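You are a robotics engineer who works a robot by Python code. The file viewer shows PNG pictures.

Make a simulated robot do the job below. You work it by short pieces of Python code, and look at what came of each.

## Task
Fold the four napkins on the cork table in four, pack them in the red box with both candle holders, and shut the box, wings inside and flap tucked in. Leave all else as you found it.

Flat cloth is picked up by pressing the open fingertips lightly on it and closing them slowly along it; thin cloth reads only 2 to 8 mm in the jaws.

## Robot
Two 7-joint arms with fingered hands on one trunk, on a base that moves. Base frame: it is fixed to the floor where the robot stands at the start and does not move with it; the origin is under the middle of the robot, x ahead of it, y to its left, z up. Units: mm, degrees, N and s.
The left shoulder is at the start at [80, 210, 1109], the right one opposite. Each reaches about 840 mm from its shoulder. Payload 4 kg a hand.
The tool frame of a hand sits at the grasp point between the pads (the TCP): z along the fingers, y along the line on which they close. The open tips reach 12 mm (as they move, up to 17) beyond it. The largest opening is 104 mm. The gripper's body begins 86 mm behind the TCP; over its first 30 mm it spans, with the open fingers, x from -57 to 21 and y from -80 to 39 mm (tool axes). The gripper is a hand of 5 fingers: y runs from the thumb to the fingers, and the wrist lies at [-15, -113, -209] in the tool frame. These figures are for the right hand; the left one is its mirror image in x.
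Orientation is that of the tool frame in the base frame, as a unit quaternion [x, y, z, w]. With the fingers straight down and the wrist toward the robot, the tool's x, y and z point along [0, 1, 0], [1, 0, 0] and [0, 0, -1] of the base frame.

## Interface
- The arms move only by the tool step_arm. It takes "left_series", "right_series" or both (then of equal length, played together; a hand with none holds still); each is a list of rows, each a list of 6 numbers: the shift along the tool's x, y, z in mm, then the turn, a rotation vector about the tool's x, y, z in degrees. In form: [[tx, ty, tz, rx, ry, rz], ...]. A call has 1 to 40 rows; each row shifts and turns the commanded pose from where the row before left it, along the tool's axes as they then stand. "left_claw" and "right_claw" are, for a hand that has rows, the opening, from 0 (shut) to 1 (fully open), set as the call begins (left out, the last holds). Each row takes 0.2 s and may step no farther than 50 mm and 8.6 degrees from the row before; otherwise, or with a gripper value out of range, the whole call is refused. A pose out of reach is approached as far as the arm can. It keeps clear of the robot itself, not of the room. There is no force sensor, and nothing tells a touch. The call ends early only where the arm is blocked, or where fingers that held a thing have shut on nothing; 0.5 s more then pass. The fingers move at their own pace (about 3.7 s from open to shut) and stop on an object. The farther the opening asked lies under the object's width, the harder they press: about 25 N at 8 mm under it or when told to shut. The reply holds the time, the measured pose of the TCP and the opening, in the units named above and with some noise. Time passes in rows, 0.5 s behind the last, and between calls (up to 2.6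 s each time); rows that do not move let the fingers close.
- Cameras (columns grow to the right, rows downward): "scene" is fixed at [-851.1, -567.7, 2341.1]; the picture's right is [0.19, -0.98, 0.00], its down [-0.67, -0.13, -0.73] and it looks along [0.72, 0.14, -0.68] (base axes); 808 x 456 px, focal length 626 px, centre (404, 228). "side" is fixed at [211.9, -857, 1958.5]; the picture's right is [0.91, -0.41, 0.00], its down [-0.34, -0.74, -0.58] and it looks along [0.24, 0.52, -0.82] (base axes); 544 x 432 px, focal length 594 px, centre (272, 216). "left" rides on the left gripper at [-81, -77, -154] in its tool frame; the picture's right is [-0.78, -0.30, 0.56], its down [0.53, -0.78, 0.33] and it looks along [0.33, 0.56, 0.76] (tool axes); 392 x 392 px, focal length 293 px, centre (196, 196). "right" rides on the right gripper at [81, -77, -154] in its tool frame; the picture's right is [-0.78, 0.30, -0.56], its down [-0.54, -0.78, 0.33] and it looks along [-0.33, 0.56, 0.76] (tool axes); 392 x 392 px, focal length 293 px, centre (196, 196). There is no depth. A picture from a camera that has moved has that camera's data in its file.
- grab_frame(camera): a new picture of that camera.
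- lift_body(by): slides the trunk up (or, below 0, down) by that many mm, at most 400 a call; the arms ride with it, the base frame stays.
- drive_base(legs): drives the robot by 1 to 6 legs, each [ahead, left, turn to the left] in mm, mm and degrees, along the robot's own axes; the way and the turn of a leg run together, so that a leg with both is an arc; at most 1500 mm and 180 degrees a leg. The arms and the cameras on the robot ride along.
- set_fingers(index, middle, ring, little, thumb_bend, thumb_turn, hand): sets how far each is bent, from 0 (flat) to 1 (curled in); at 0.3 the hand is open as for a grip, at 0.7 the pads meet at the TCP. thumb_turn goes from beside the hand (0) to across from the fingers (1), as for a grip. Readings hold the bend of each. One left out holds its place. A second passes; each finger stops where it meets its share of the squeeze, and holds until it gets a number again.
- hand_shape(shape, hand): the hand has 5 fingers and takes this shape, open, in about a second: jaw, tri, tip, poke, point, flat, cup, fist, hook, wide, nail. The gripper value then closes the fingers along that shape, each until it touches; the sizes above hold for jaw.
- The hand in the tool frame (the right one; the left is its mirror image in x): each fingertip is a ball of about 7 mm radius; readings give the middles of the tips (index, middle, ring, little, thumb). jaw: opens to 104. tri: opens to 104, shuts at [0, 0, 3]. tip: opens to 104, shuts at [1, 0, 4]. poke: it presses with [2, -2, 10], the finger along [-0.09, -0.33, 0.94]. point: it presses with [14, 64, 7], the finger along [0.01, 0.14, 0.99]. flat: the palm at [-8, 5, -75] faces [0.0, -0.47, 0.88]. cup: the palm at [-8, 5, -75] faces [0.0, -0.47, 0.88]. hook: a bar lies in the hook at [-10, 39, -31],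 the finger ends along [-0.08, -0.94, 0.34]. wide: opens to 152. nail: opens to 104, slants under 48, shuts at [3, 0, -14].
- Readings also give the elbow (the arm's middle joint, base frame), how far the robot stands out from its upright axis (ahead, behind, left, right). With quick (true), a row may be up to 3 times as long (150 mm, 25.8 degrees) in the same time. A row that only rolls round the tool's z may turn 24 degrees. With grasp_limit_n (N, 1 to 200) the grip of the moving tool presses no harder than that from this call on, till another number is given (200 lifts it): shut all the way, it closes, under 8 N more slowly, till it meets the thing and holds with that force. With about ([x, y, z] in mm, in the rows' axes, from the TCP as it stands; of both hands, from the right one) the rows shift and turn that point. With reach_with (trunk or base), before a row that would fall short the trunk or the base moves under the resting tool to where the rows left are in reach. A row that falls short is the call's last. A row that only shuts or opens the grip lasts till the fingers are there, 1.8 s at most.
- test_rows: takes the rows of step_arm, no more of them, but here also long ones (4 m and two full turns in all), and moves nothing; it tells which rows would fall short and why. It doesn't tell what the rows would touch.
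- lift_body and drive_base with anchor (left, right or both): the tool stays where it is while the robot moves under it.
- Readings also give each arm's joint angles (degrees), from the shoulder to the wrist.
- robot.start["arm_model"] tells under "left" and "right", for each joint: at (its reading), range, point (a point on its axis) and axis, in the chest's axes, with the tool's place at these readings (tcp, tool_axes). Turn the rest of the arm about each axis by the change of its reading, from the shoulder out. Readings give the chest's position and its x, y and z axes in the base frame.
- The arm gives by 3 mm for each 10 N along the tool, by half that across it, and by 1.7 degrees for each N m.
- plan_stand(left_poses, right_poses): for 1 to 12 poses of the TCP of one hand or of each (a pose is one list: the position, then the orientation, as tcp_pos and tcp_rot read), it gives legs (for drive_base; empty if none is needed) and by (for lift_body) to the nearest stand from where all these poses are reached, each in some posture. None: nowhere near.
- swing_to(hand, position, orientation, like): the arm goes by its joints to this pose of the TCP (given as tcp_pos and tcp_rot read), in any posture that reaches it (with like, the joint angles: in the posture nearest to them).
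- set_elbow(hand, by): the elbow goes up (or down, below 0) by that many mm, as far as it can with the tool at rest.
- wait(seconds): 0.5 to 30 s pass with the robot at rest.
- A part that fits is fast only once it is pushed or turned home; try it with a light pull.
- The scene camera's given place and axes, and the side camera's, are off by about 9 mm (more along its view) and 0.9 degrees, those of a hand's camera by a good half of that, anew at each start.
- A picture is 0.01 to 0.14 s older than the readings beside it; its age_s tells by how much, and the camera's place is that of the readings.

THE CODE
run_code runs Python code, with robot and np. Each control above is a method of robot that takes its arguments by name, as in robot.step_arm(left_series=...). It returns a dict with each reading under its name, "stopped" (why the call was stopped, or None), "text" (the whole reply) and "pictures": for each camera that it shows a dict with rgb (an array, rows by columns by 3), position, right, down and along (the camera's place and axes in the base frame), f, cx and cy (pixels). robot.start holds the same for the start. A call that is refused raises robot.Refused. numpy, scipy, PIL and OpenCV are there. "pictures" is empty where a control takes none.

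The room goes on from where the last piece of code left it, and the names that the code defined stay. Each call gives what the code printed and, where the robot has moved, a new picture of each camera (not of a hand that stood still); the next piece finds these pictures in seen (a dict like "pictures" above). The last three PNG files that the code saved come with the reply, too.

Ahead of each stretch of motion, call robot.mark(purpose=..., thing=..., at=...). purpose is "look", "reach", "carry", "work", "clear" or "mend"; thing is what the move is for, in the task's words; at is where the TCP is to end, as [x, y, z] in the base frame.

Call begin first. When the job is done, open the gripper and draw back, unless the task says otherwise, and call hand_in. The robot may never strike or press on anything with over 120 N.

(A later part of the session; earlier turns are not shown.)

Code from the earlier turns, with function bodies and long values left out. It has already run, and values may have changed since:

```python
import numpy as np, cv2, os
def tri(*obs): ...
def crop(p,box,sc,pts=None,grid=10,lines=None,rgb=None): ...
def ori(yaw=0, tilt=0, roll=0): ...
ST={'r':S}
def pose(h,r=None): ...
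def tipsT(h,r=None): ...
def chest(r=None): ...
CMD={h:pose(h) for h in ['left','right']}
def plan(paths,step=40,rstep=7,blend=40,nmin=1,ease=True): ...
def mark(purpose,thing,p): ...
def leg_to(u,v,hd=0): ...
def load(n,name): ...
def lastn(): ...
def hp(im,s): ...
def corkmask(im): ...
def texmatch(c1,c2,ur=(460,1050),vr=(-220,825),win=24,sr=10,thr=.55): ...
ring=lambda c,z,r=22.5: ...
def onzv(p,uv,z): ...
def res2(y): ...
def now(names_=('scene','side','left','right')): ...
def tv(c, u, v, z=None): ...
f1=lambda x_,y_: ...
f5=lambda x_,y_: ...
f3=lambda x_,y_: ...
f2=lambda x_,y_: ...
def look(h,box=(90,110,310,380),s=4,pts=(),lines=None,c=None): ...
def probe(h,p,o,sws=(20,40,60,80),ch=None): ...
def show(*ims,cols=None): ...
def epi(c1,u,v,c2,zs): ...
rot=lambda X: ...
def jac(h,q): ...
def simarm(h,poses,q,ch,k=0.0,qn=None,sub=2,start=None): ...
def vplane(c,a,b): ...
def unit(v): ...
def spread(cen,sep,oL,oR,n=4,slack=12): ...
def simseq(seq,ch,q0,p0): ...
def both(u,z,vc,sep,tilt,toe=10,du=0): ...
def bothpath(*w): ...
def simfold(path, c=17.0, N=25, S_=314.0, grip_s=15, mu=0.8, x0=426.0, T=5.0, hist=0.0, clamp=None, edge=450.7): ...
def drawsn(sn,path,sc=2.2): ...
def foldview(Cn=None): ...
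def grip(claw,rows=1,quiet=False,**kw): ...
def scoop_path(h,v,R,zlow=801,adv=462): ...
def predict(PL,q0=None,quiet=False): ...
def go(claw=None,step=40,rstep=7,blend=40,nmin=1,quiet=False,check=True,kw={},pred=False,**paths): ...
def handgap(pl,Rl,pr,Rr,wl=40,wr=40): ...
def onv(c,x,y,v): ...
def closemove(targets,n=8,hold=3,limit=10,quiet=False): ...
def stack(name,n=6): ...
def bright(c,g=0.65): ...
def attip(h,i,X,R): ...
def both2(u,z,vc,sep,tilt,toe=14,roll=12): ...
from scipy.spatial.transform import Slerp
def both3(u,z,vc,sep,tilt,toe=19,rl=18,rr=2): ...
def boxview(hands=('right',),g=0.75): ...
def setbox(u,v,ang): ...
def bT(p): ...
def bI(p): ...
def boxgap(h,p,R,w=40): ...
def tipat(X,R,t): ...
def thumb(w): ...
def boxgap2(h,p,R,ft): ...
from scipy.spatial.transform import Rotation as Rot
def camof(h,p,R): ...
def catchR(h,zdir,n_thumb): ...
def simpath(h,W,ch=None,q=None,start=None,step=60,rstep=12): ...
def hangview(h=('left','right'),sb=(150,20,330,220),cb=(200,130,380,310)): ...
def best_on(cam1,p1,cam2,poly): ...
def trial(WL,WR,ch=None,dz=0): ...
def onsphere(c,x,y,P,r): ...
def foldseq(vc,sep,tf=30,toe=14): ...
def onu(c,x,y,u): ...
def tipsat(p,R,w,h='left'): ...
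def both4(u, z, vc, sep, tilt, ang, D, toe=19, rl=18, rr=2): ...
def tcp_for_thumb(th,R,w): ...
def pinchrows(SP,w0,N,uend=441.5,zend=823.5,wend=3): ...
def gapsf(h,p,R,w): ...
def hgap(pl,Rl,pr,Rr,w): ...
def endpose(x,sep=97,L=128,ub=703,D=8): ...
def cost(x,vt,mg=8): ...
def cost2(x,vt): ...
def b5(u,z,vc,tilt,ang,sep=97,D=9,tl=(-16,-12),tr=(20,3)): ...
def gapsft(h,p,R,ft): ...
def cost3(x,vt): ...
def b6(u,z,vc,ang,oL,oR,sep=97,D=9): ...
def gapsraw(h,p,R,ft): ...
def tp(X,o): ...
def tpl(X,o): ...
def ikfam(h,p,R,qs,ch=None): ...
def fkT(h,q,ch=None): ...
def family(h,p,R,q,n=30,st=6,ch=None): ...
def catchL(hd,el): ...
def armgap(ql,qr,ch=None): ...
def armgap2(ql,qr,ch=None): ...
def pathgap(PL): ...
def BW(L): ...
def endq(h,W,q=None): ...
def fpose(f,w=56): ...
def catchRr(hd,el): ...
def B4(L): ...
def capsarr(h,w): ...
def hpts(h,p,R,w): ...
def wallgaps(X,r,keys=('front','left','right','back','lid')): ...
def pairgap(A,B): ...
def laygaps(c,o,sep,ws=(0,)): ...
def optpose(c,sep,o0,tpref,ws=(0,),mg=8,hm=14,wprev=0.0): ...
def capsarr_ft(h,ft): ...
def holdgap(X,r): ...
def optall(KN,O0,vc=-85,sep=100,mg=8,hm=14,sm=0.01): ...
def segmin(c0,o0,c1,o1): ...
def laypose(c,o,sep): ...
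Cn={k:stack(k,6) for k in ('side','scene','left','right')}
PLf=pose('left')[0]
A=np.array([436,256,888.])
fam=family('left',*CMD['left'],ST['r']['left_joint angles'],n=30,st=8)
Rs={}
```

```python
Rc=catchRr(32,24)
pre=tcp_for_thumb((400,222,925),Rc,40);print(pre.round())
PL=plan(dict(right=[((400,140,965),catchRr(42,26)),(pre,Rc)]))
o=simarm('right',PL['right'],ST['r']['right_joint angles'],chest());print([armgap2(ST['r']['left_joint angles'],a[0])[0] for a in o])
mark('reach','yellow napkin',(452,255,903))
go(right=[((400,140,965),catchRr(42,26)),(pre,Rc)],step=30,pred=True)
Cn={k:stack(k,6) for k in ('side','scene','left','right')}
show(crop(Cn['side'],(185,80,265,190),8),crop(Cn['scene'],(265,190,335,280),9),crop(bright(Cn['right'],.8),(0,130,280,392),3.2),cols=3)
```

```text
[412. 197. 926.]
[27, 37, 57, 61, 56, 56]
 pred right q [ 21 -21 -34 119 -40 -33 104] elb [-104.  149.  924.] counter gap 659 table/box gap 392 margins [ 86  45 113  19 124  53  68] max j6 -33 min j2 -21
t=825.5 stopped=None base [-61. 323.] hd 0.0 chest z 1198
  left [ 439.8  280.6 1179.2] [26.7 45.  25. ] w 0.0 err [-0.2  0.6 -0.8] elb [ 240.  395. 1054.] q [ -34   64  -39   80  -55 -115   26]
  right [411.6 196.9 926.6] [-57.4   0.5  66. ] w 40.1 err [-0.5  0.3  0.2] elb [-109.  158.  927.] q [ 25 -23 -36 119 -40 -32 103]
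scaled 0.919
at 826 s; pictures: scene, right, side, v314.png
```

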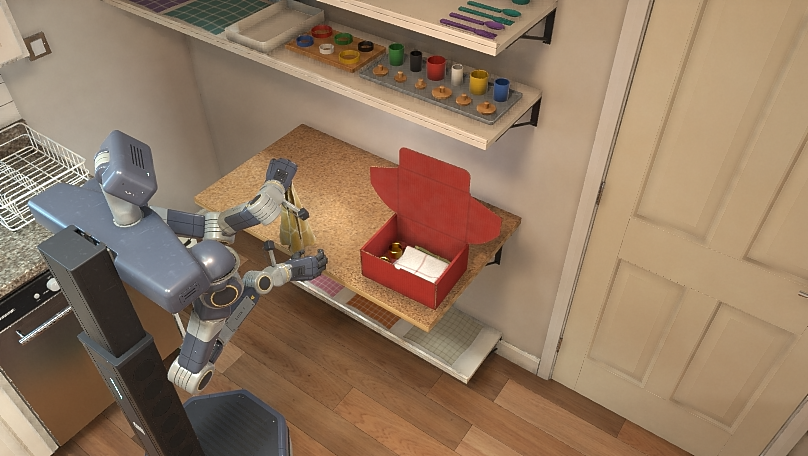

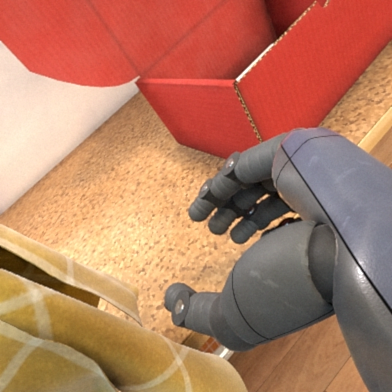

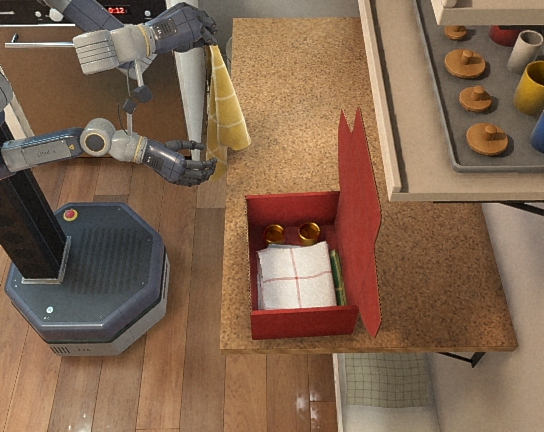

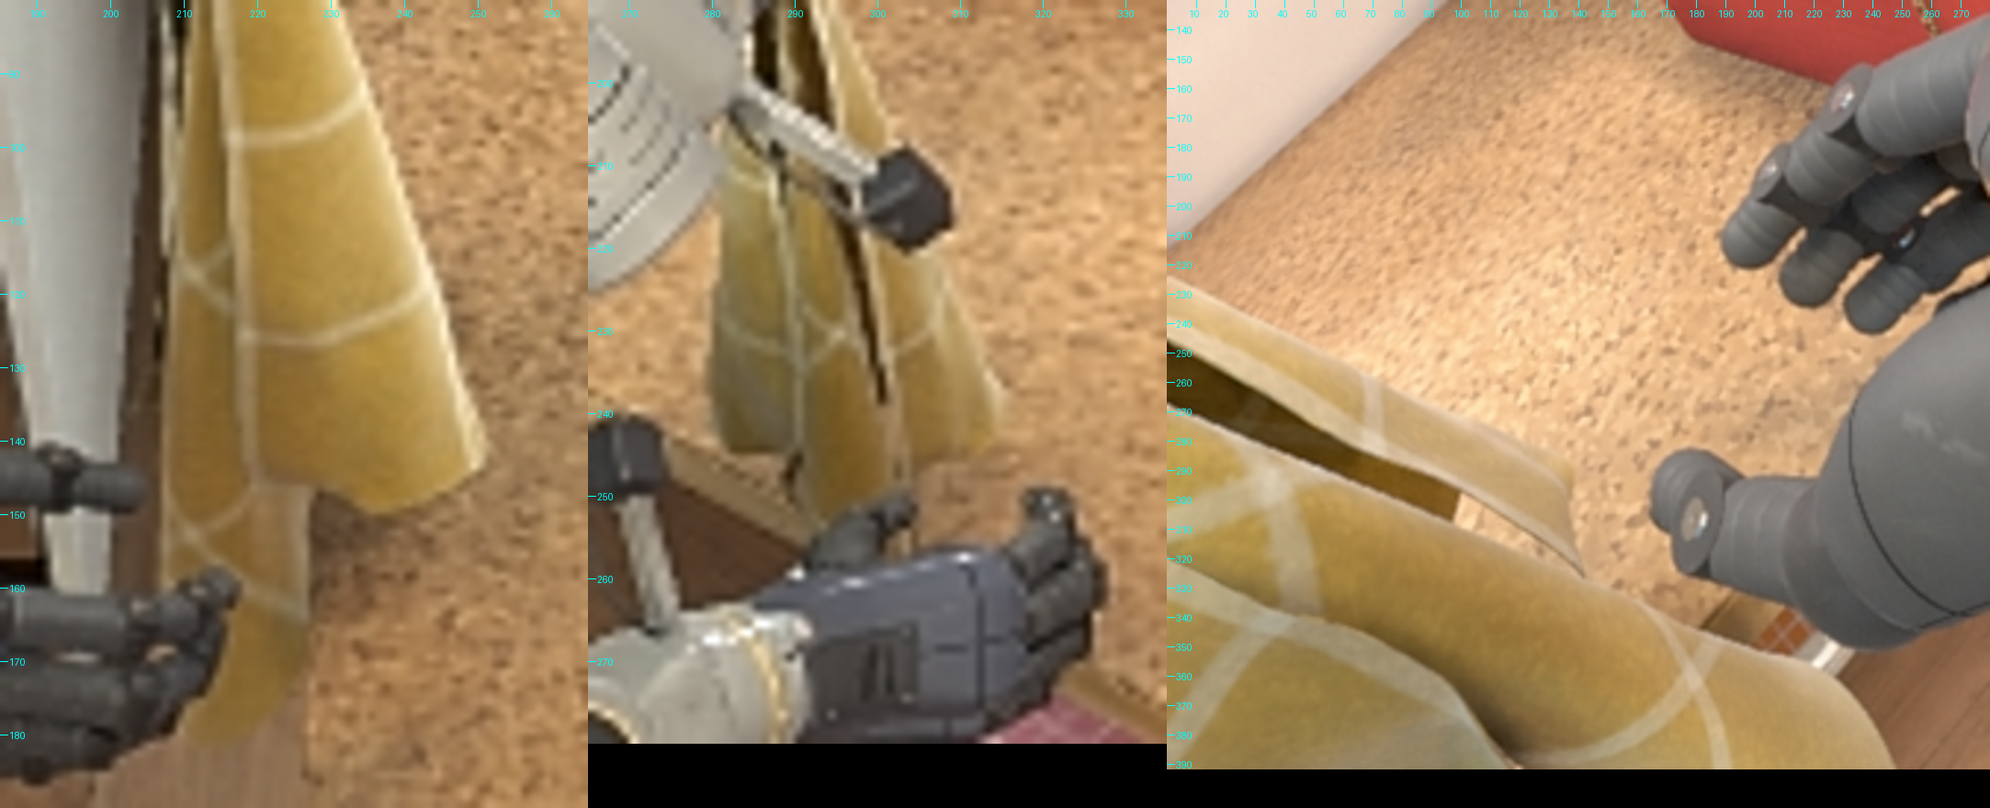

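```python
print('hem s3',tri((Cn['right'],71,283),(Cn['side'],217.5,125.5),(Cn['scene'],300.8,233)))
print('corner',tri((Cn['right'],143,327),(Cn['side'],219,145)))
print('ridge1',tri((Cn['right'],37,295),(Cn['side'],210.5,117),(Cn['scene'],294.5,230.5)))
print('ridge2',tri((Cn['right'],181,364),(Cn['side'],211,153)))
print('flank stripe',tri((Cn['right'],187,347),(Cn['side'],218.5,148)))
for q,s in [((105,298),(218,135)),((120,306),(218.3,139))]: print('hem',tri((Cn['right'],*q),(Cn['side'],*s)))
for q in [(60,290),(100,308),(130,321)]:
    print('flank silhouette',q,[onu(Cn['right'],*q,u).round() for u in (420,430,440)])
print('far bottom',tri((Cn['right'],138,290),(Cn['side'],238,149.5)))
print(Cn['right']['position'].round())
show(crop(bright(Cn['right'],.9),(20,230,220,392),6))
```

```text
hem s3 (array([437.3, 256.2, 958.7]), [1.3, 1.3, 0.2])
corner (array([436.2, 256.9, 891.1]), [1.3, 1.3])
ridge1 (array([421.8, 264.2, 977.7]), [1.1, 1.2, 1.5])
ridge2 (array([414.5, 257.8, 860.6]), [0.8, 0.8])
flank stripe (array([426.7, 255.6, 866.2]), [11.0, 11.0])
hem (array([437.2, 252.8, 932.4]), [2.6, 2.6])
hem (array([437. , 252.4, 918.9]), [2.5, 2.5])
flank silhouette (60, 290) [array([420., 256., 973.]), array([430., 260., 966.]), array([440., 264., 960.])]
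flank silhouette (100, 308) [array([420., 254., 947.]), array([430., 258., 938.]), array([440., 262., 930.])]
flank silhouette (130, 321) [array([420., 252., 923.]), array([430., 256., 912.]), array([440., 260., 902.])]
far bottom (array([480.3, 250.8, 878.9]), [0.4, 0.4])
[ 292.  202. 1057.]
at 826 s; pictures: v315.png
```

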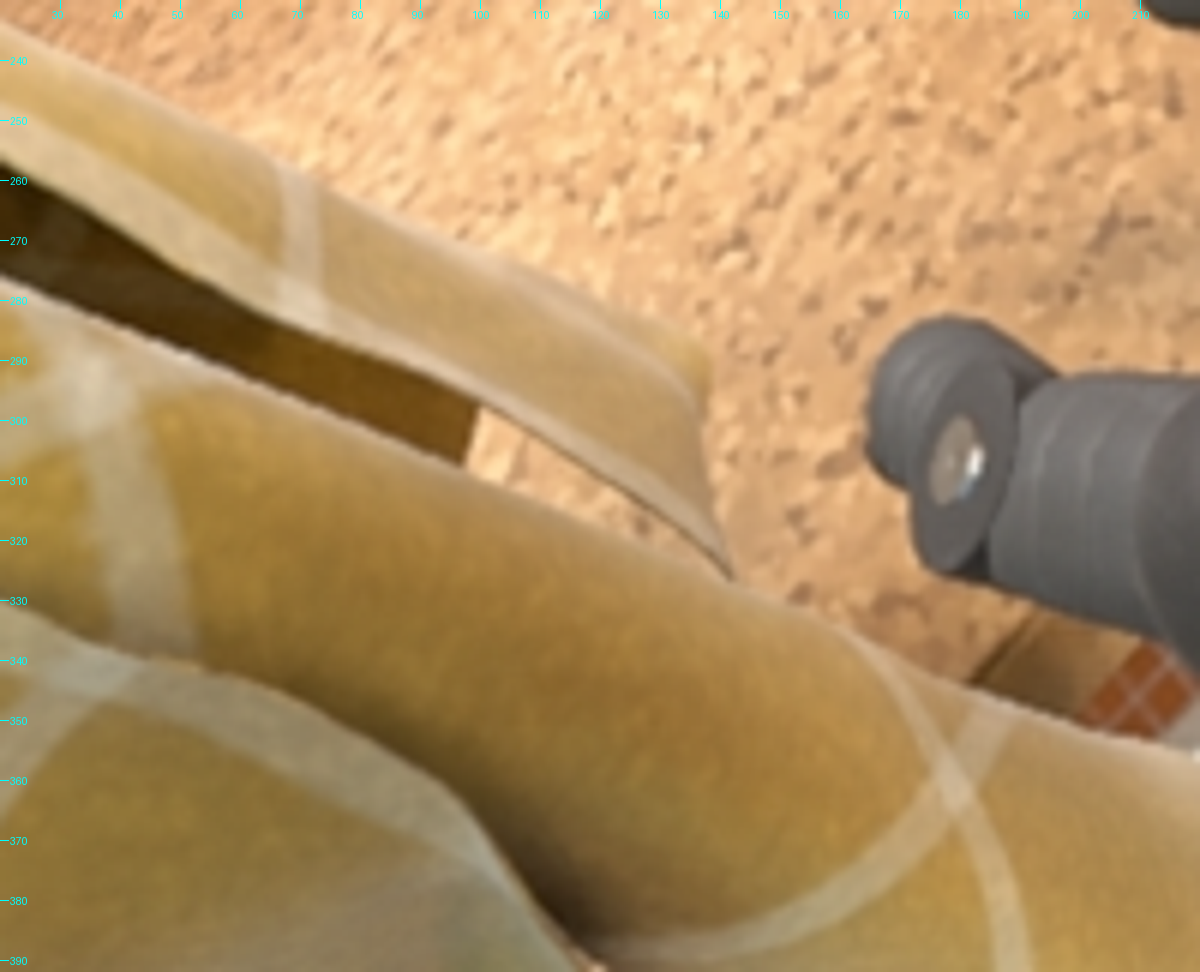

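```python
Rc=catchRr(26,19)
W=[(tcp_for_thumb((420,240,925),catchRr(28,21),40),catchRr(28,21)),(tcp_for_thumb((425,256,924),Rc,40),Rc),(tcp_for_thumb((427,268,923),Rc,40),Rc)]
Wn=W+[(tcp_for_thumb((452,274,907),catchRr(20,17),40),catchRr(20,17))]
PL=plan(dict(right=Wn),10,5,5,1);o=simarm('right',PL['right'],ST['r']['right_joint angles'],chest());print([armgap2(ST['r']['left_joint angles'],a[0])[0] for a in o],[int(a[0][5]) for a in o],o[-1][0].round())
go(right=W,step=[14,8,6],blend=5)
Cn={k:stack(k,6) for k in ('side','scene','right')}
show(crop(Cn['side'],(185,80,265,190),8),crop(Cn['scene'],(265,190,335,280),9),crop(bright(Cn['right'],.8),(40,150,280,392),3.6),cols=3)
```

```text
[55, 52, 49, 45, 41, 38, 40, 37, 34, 33] [-32, -32, -33, -35, -36, -38, -42, -46, -51, -53] [ 46.  -7. -79.  98. -74. -54. 151.]
t=827.9 stopped=None base [-61. 323.] hd 0.0 chest z 1198
  left [ 439.9  280.8 1179.2] [26.7 45.  25. ] w 0.0 err [-0.1  0.8 -0.8] elb [ 240.  395. 1054.] q [ -34   64  -39   80  -55 -115   26]
  right [435.8 242.4 924.1] [-64.2  -0.1  70.9] w 40.1 err [-0.5  1.  -0. ] elb [-76. 161. 915.] q [ 37 -18 -61 108 -70 -40 134]
scaled 0.933
at 828 s; pictures: scene, right, side, v316.png
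```

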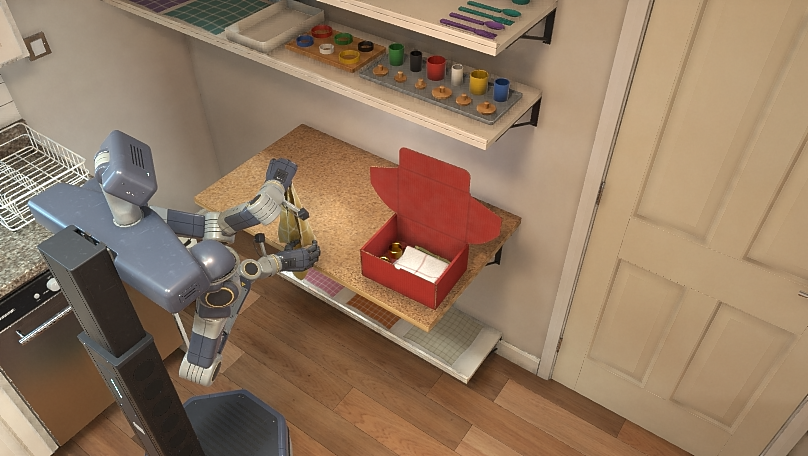

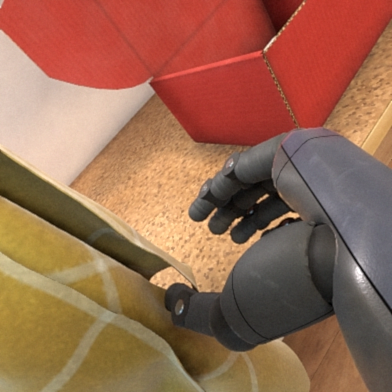

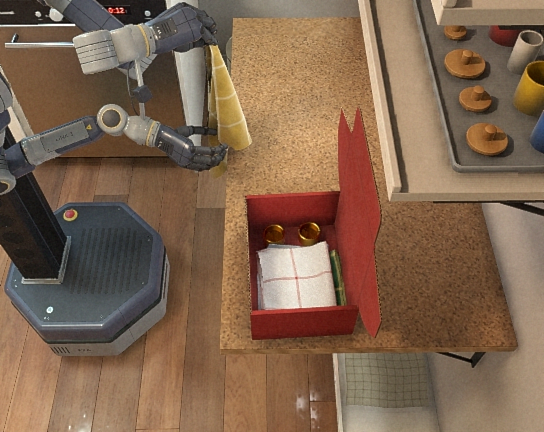

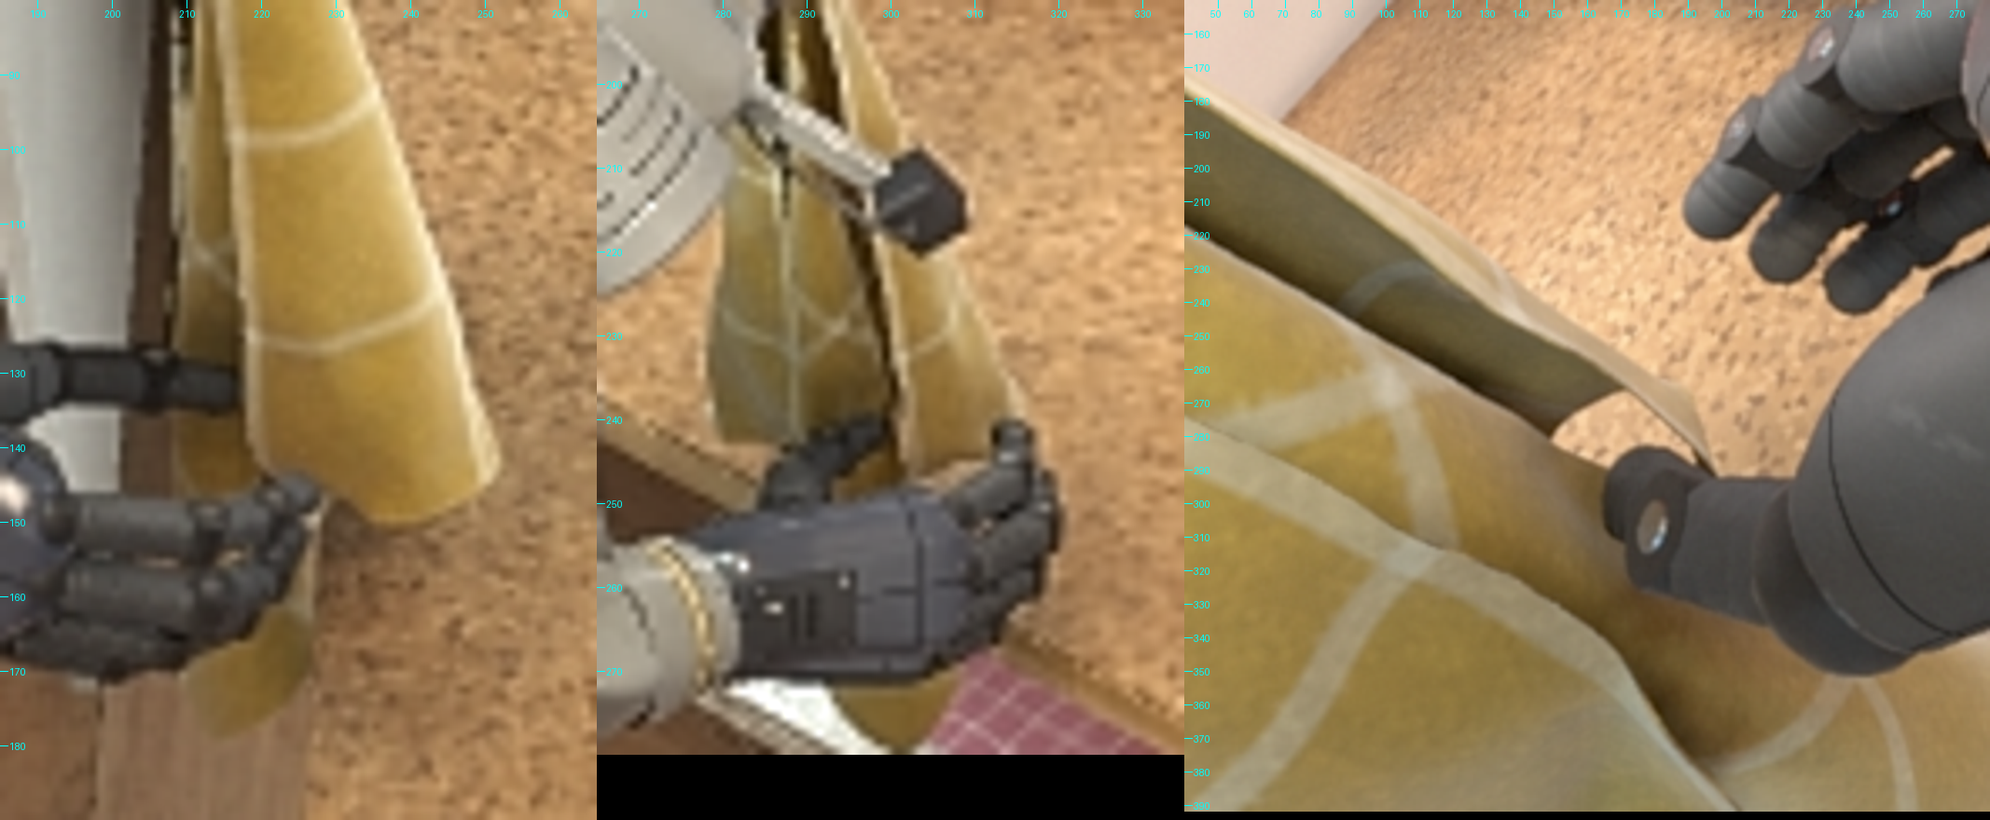

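```python
print('hem s3',tri((Cn['right'],131,242),(Cn['side'],218.3,125)),'corner',tri((Cn['right'],198,291),(Cn['side'],219.5,143.5)),'mid',tri((Cn['right'],172,266),(Cn['side'],218.5,136)))
Rc=catchRr(22,18)
go(right=[(tcp_for_thumb((443,270,917),catchRr(24,18),40),catchRr(24,18)),(tcp_for_thumb((451,269,909),Rc,40),Rc)],step=7,blend=5,pred=True)
Cn={k:stack(k,6) for k in ('side','scene','right')}
show(crop(Cn['side'],(185,80,265,190),8),crop(Cn['scene'],(265,190,335,280),9),crop(bright(Cn['right'],.8),(80,150,300,370),4),cols=3)
```

```text
hem s3 (array([440.4, 257.5, 961.7]), [3.4, 3.4]) corner (array([439.6, 256.3, 900. ]), [3.8, 3.8]) mid (array([439.4, 253.7, 929.7]), [4.2, 4.2])
 pred right q [ 43  -9 -72 100 -72 -49 145] elb [-36. 137. 903.] counter gap 648 table/box gap 414 margins [64 49 75 40 92 66 27] max j6 -40 min j2 -17
t=829.6 stopped=None base [-61. 323.] hd 0.0 chest z 1198
  left [ 439.9  280.7 1179.2] [26.7 45.  25. ] w 0.0 err [-0.1  0.7 -0.8] elb [ 240.  395. 1054.] q [ -34   64  -39   80  -55 -115   26]
  right [458.4 242.1 909.9] [-68.2  -0.1  71.9] w 40.1 err [ 0.   0.3 -0.2] elb [-37. 137. 903.] q [ 43  -9 -72 100 -73 -49 146]
scaled 0.926
at 830 s; pictures: scene, right, side, v317.png
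```

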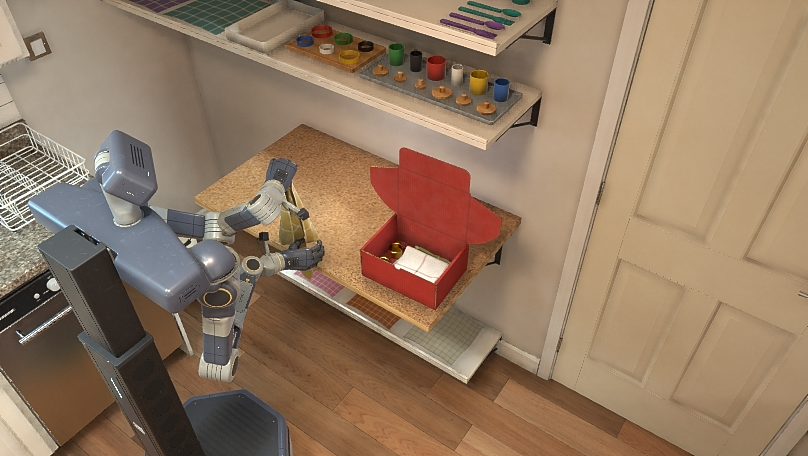

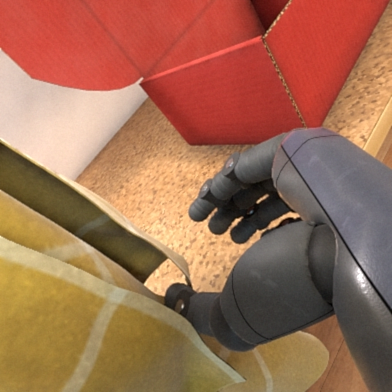

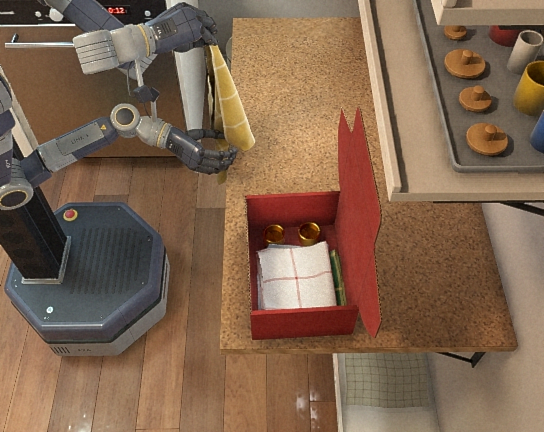

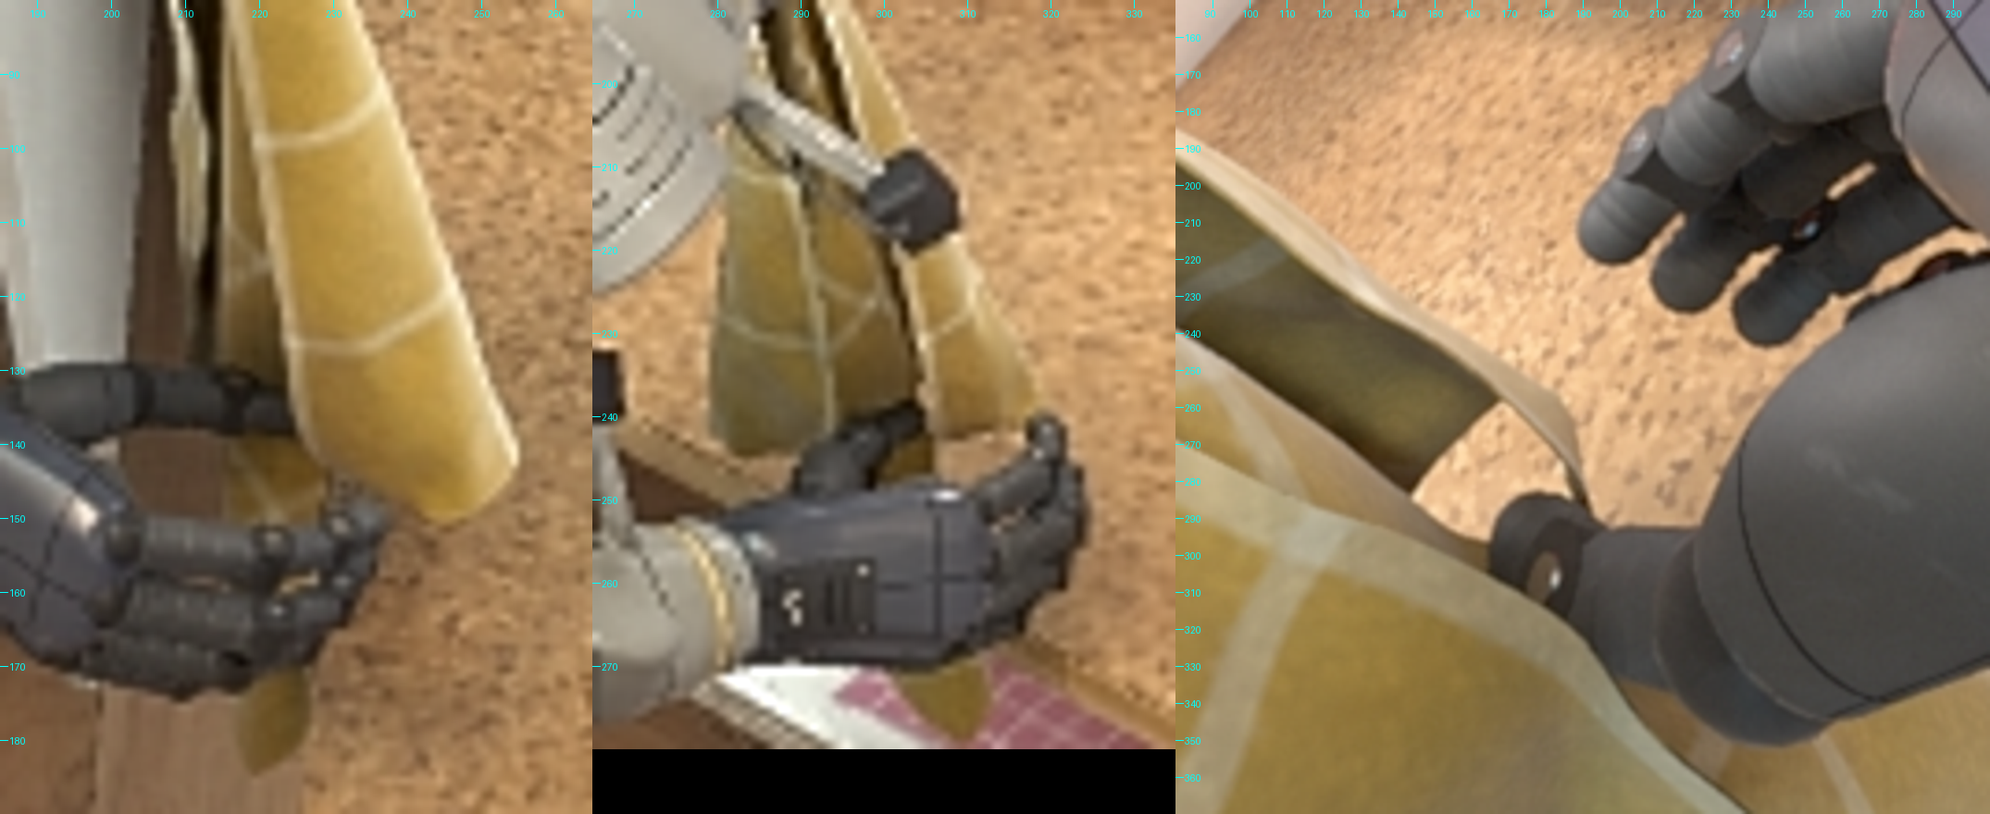

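```python
print('hem s3',tri((Cn['right'],130,231),(Cn['side'],223.7,126),(Cn['scene'],305,230)))
print('corner',tri((Cn['side'],229,144),(Cn['scene'],306.5,243)),tri((Cn['right'],192,288),(Cn['side'],229,144)))
print('mid',tri((Cn['right'],165,255),(Cn['side'],224.5,135)),'low',tri((Cn['right'],183,271),(Cn['side'],226,140)))
print('far',tri((Cn['right'],184,257),(Cn['side'],245,150)))
print('D',tri((Cn['right'],244,380),(Cn['scene'],293.5,246)))
print(tipsT('right').round())
```

```text
hem s3 (array([453.1, 254. , 959.8]), [2.0, 2.3, 1.3])
corner (array([459.6, 260.8, 891.2]), [2.0, 2.0]) (array([461.2, 257.5, 895.3]), [2.8, 2.8])
mid (array([453.1, 252.4, 932.9]), [3.1, 3.1]) low (array([455.4, 253.2, 914.4]), [2.8, 2.8])
far (array([497.8, 243.7, 885.9]), [0.3, 0.3])
D (array([409.4, 277.8, 903. ]), [6.9, 6.9])
[[473. 220. 914.]
 [469. 217. 899.]
 [461. 214. 883.]
 [446. 206. 873.]
 [450. 268. 908.]]
at 830 s; pictures: none, as the robot has not moved
```

```python
Rc=catchRr(20,18)
go(right=[(tcp_for_thumb((465,264,908),Rc,40),Rc)],step=20)
Cn={k:stack(k,6) for k in ('side','scene','right')}
show(crop(Cn['side'],(185,80,265,190),8),crop(Cn['scene'],(265,190,335,280),9),crop(bright(Cn['right'],.8),(80,150,300,370),4),cols=3)
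```

```text
t=830.9 stopped=None base [-61. 323.] hd 0.0 chest z 1198
  left [ 440.3  280.4 1179. ] [26.7 45.  25. ] w 0.0 err [ 0.3  0.4 -1. ] elb [ 240.  395. 1054.] q [ -34   64  -39   80  -55 -115   26]
  right [471.7 236.5 908.6] [-70.2  -0.2  71.9] w 40.1 err [ 0.2 -0.  -0.5] elb [  6.  96. 898.] q [ 46   1 -83  98 -67 -60 150]
scaled 0.926
at 831 s; pictures: scene, right, side, v318.png
```

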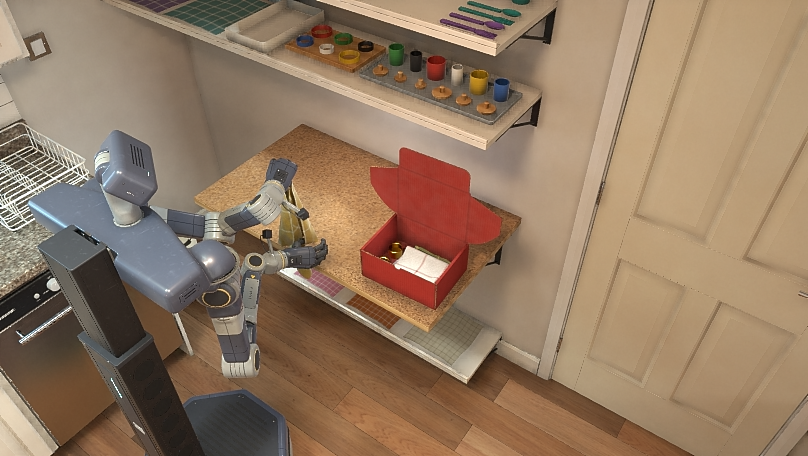

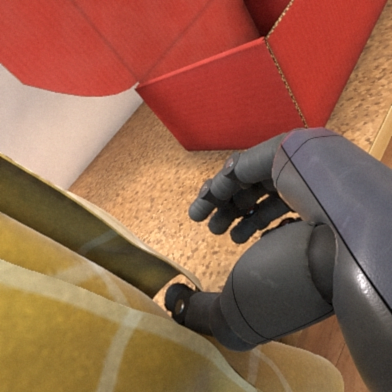

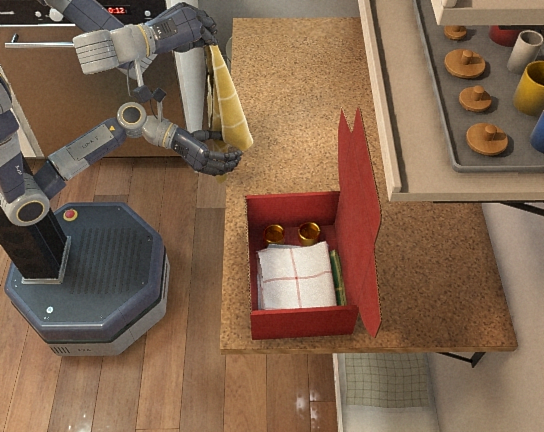

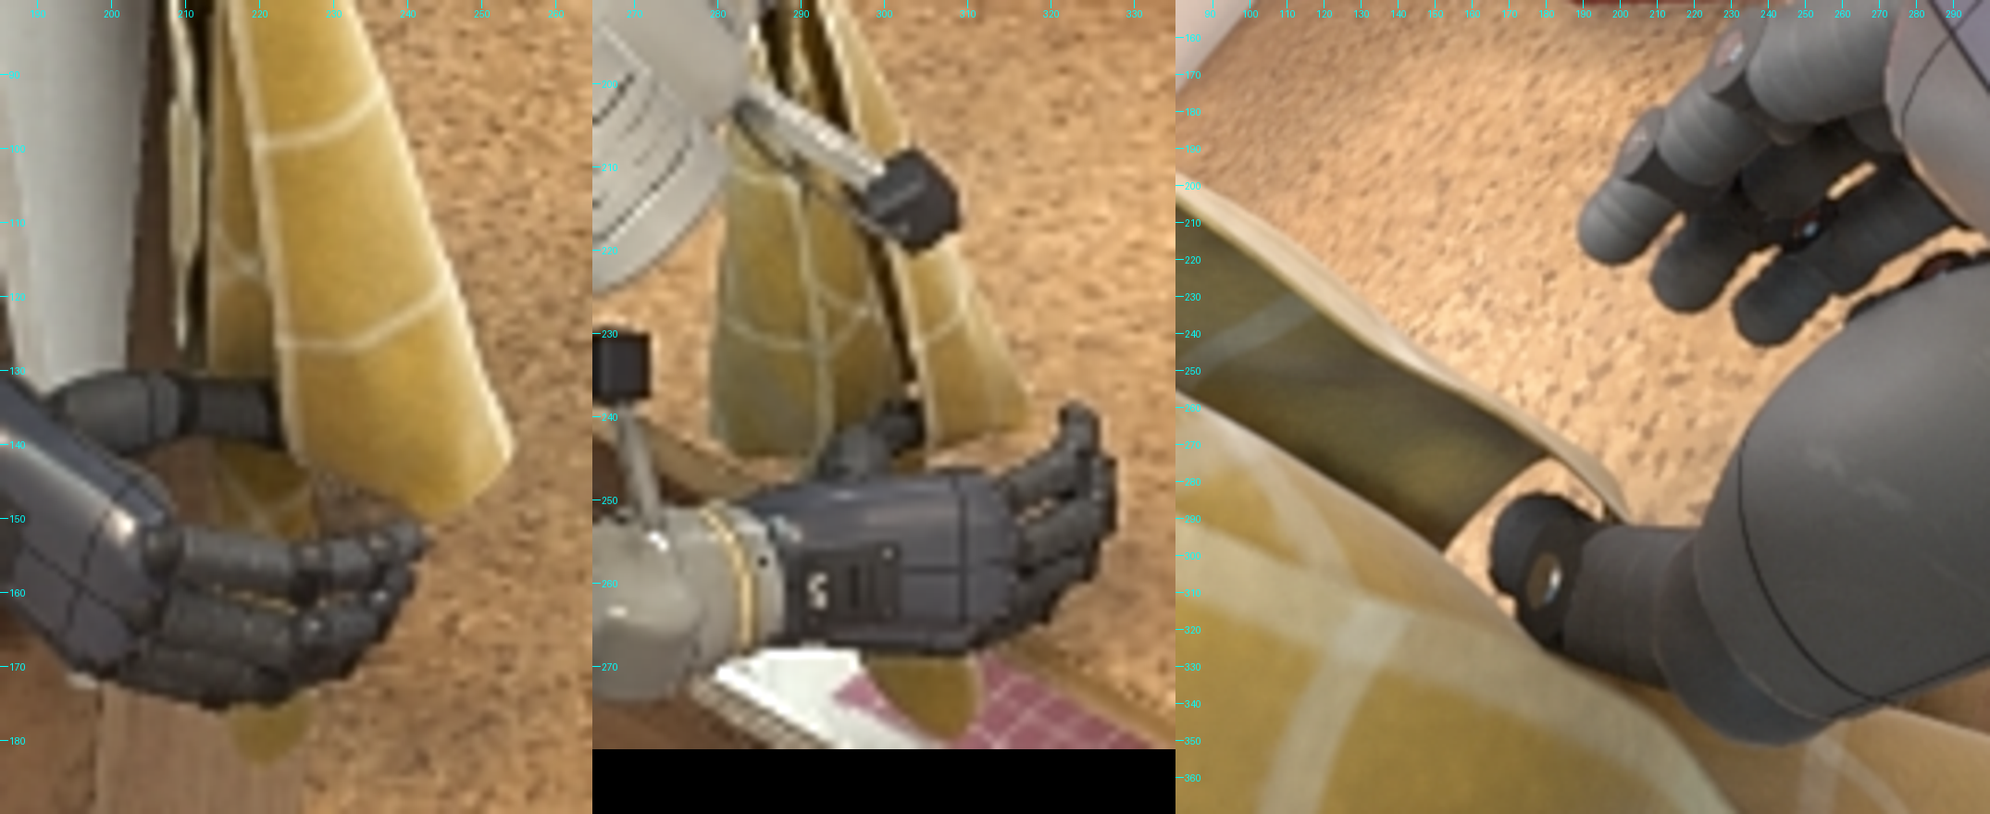

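```python
print('corner',tri((Cn['side'],225,142.5),(Cn['scene'],305,244)))
Gr=np.array([467,254,908.])-Rc.apply([0,0,3.5])
closemove({'right':(Gr,Rc)},n=7,hold=3,limit=10)
Cn={k:stack(k,6) for k in ('side','scene','right')}
show(crop(Cn['side'],(185,80,265,190),8),crop(Cn['scene'],(265,190,335,280),9),crop(bright(Cn['right'],.8),(80,150,300,370),4),cols=3)
```

```text
corner (array([450.3, 259.2, 896.4]), [0.7, 0.7])
t=834.3 stopped=None base [-61. 323.] hd 0.0 chest z 1198
  left [ 439.8  280.6 1179.2] [26.7 45.  25. ] w 0.0 err [-0.2  0.6 -0.8] elb [ 240.  395. 1054.] q [ -34   64  -39   80  -55 -115   26]
  right [464.1 252.4 908. ] [-69.9   0.   71.9] w 0.0 err [ 0.2 -0.5 -1.1] elb [ 23.  82. 899.] q [ 39   5 -83  97 -65 -66 154]
scaled 0.926
at 834 s; pictures: scene, right, side, v319.png
```

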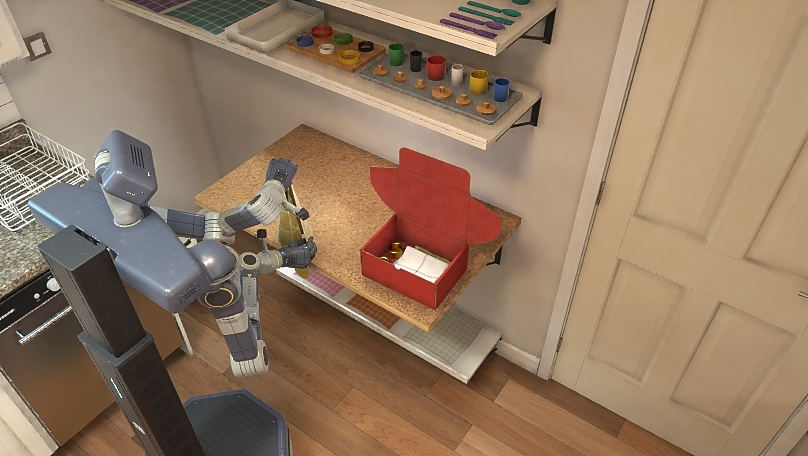

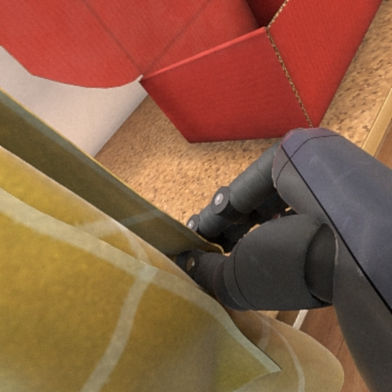

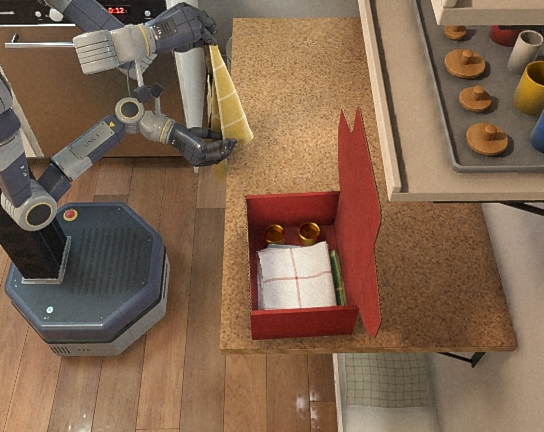

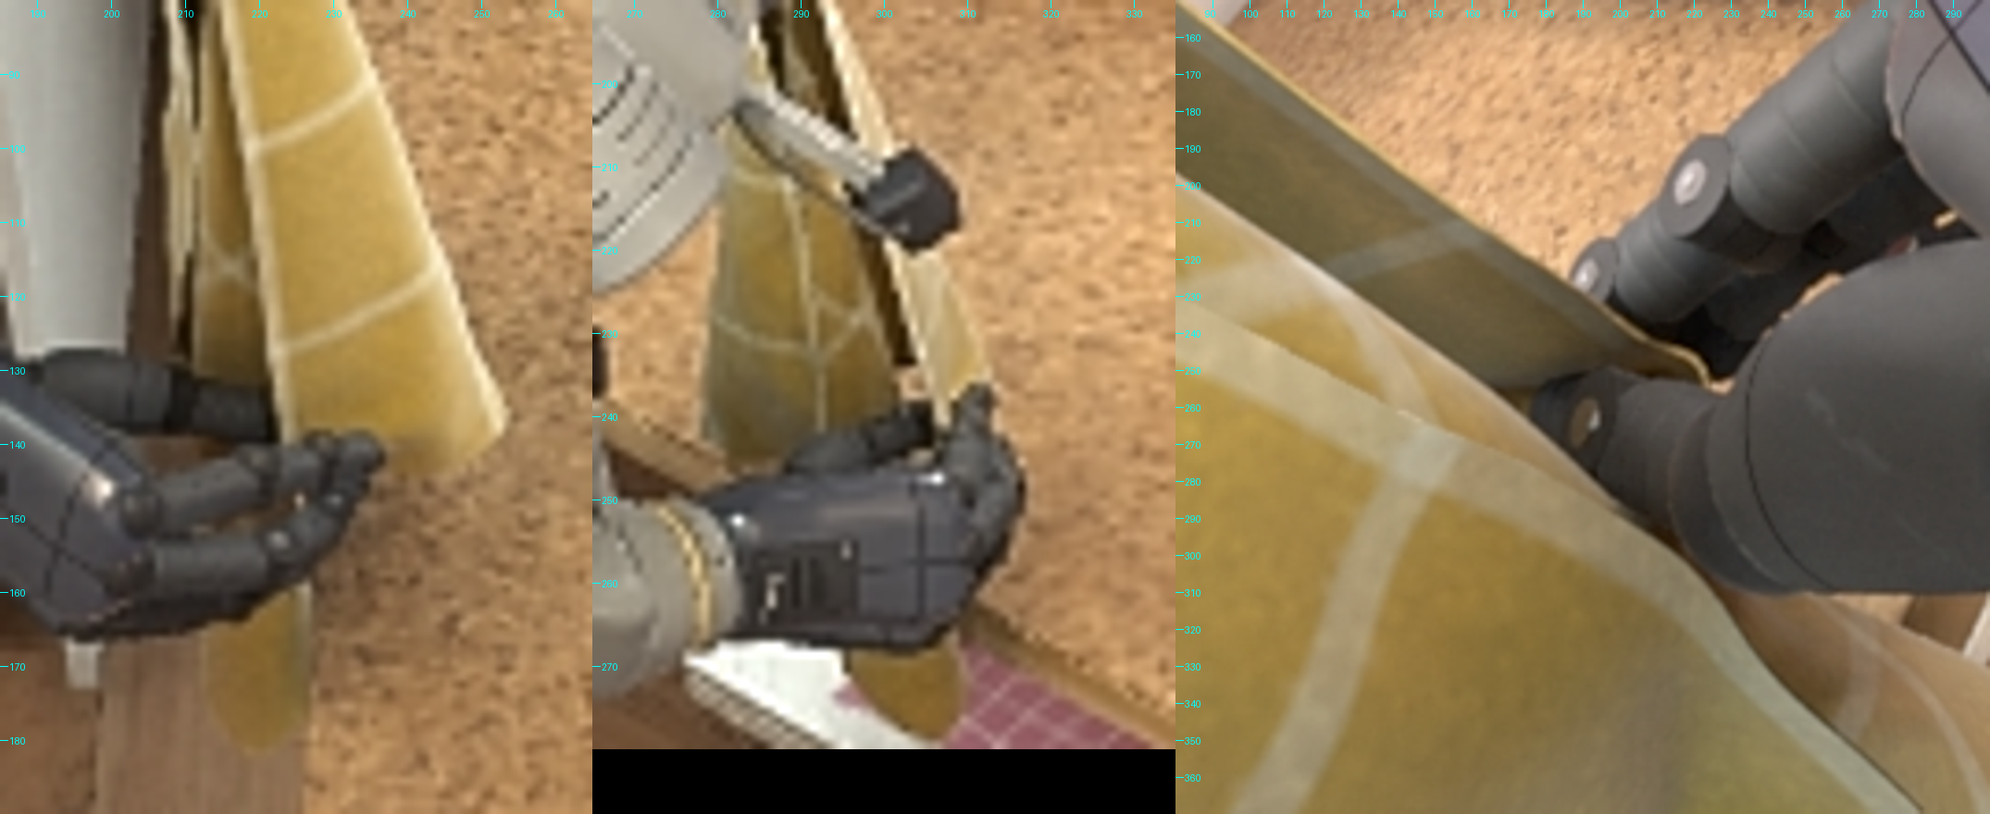

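```python
R1=catchRr(50,28);sR=Slerp([0,1],Rot.concatenate([R1,ori(12,33,0)]))
paths=dict(left=[((432,360,1172),ori(14,42,16)),((420,450,1155),ori(0,37,7)),((408,519,1135),ori(-12,33,0))],
           right=[((455,232,940),R1),((432,232,1030),sR(0.55)),((408,251,1135),ori(12,33,0))])
PL=plan(paths,30,6,30,1);predict(PL);pathgap(PL)
print([round(np.linalg.norm(a[0]-b[0])) for a,b in zip(PL['left'],PL['right'])])
```

```text
pred left q [  10   38    2  133   23 -103   -5] elb [184. 564. 949.] counter gap 248 table/box gap 208 margins [ 73  60 108  13 110   0 146] max j6 -102 min j2 38
 pred right q [  18   50  -43  131    9 -100   32] elb [222.  35. 993.] counter gap 664 table/box gap 162 margins [57 55 64 15 95 15 27] max j6 -36 min j2 -11
[31, 50, 71, 88, 87, 78, 74, 70, 66, 64, 64, 66, 69, 74, 79, 85, 94, 105, 116, 121] worst pair (0, 5)
[271, 268, 265, 264, 263, 261, 259, 255, 251, 249, 248, 248, 248, 249, 249, 250, 254, 259, 265, 268]
at 834 s; pictures: none, as the robot has not moved
```

```python
mark('work','yellow napkin',(408,251,1135))
go(**paths,step=30,rstep=6,blend=30)
Cn=hangview(sb=(140,0,320,200))
```

```text
t=838.9 stopped=None base [-61. 323.] hd 0.0 chest z 1198
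  left [ 407.9  520.  1134.8] [-12.2  33.   -0.2] w 0.0 err [-0.1  1.  -0.2] elb [191. 521. 955.] q [  -2   40   17  133   18 -106  -13]
  right [ 407.4  251.8 1134.5] [11.8 32.8 -0.1] w 0.0 err [-0.6  0.8 -0.5] elb [224.  37. 994.] q [  17   50  -43  132    8 -101   32]
at 839 s; pictures: scene, right, left, side, v320.png
```

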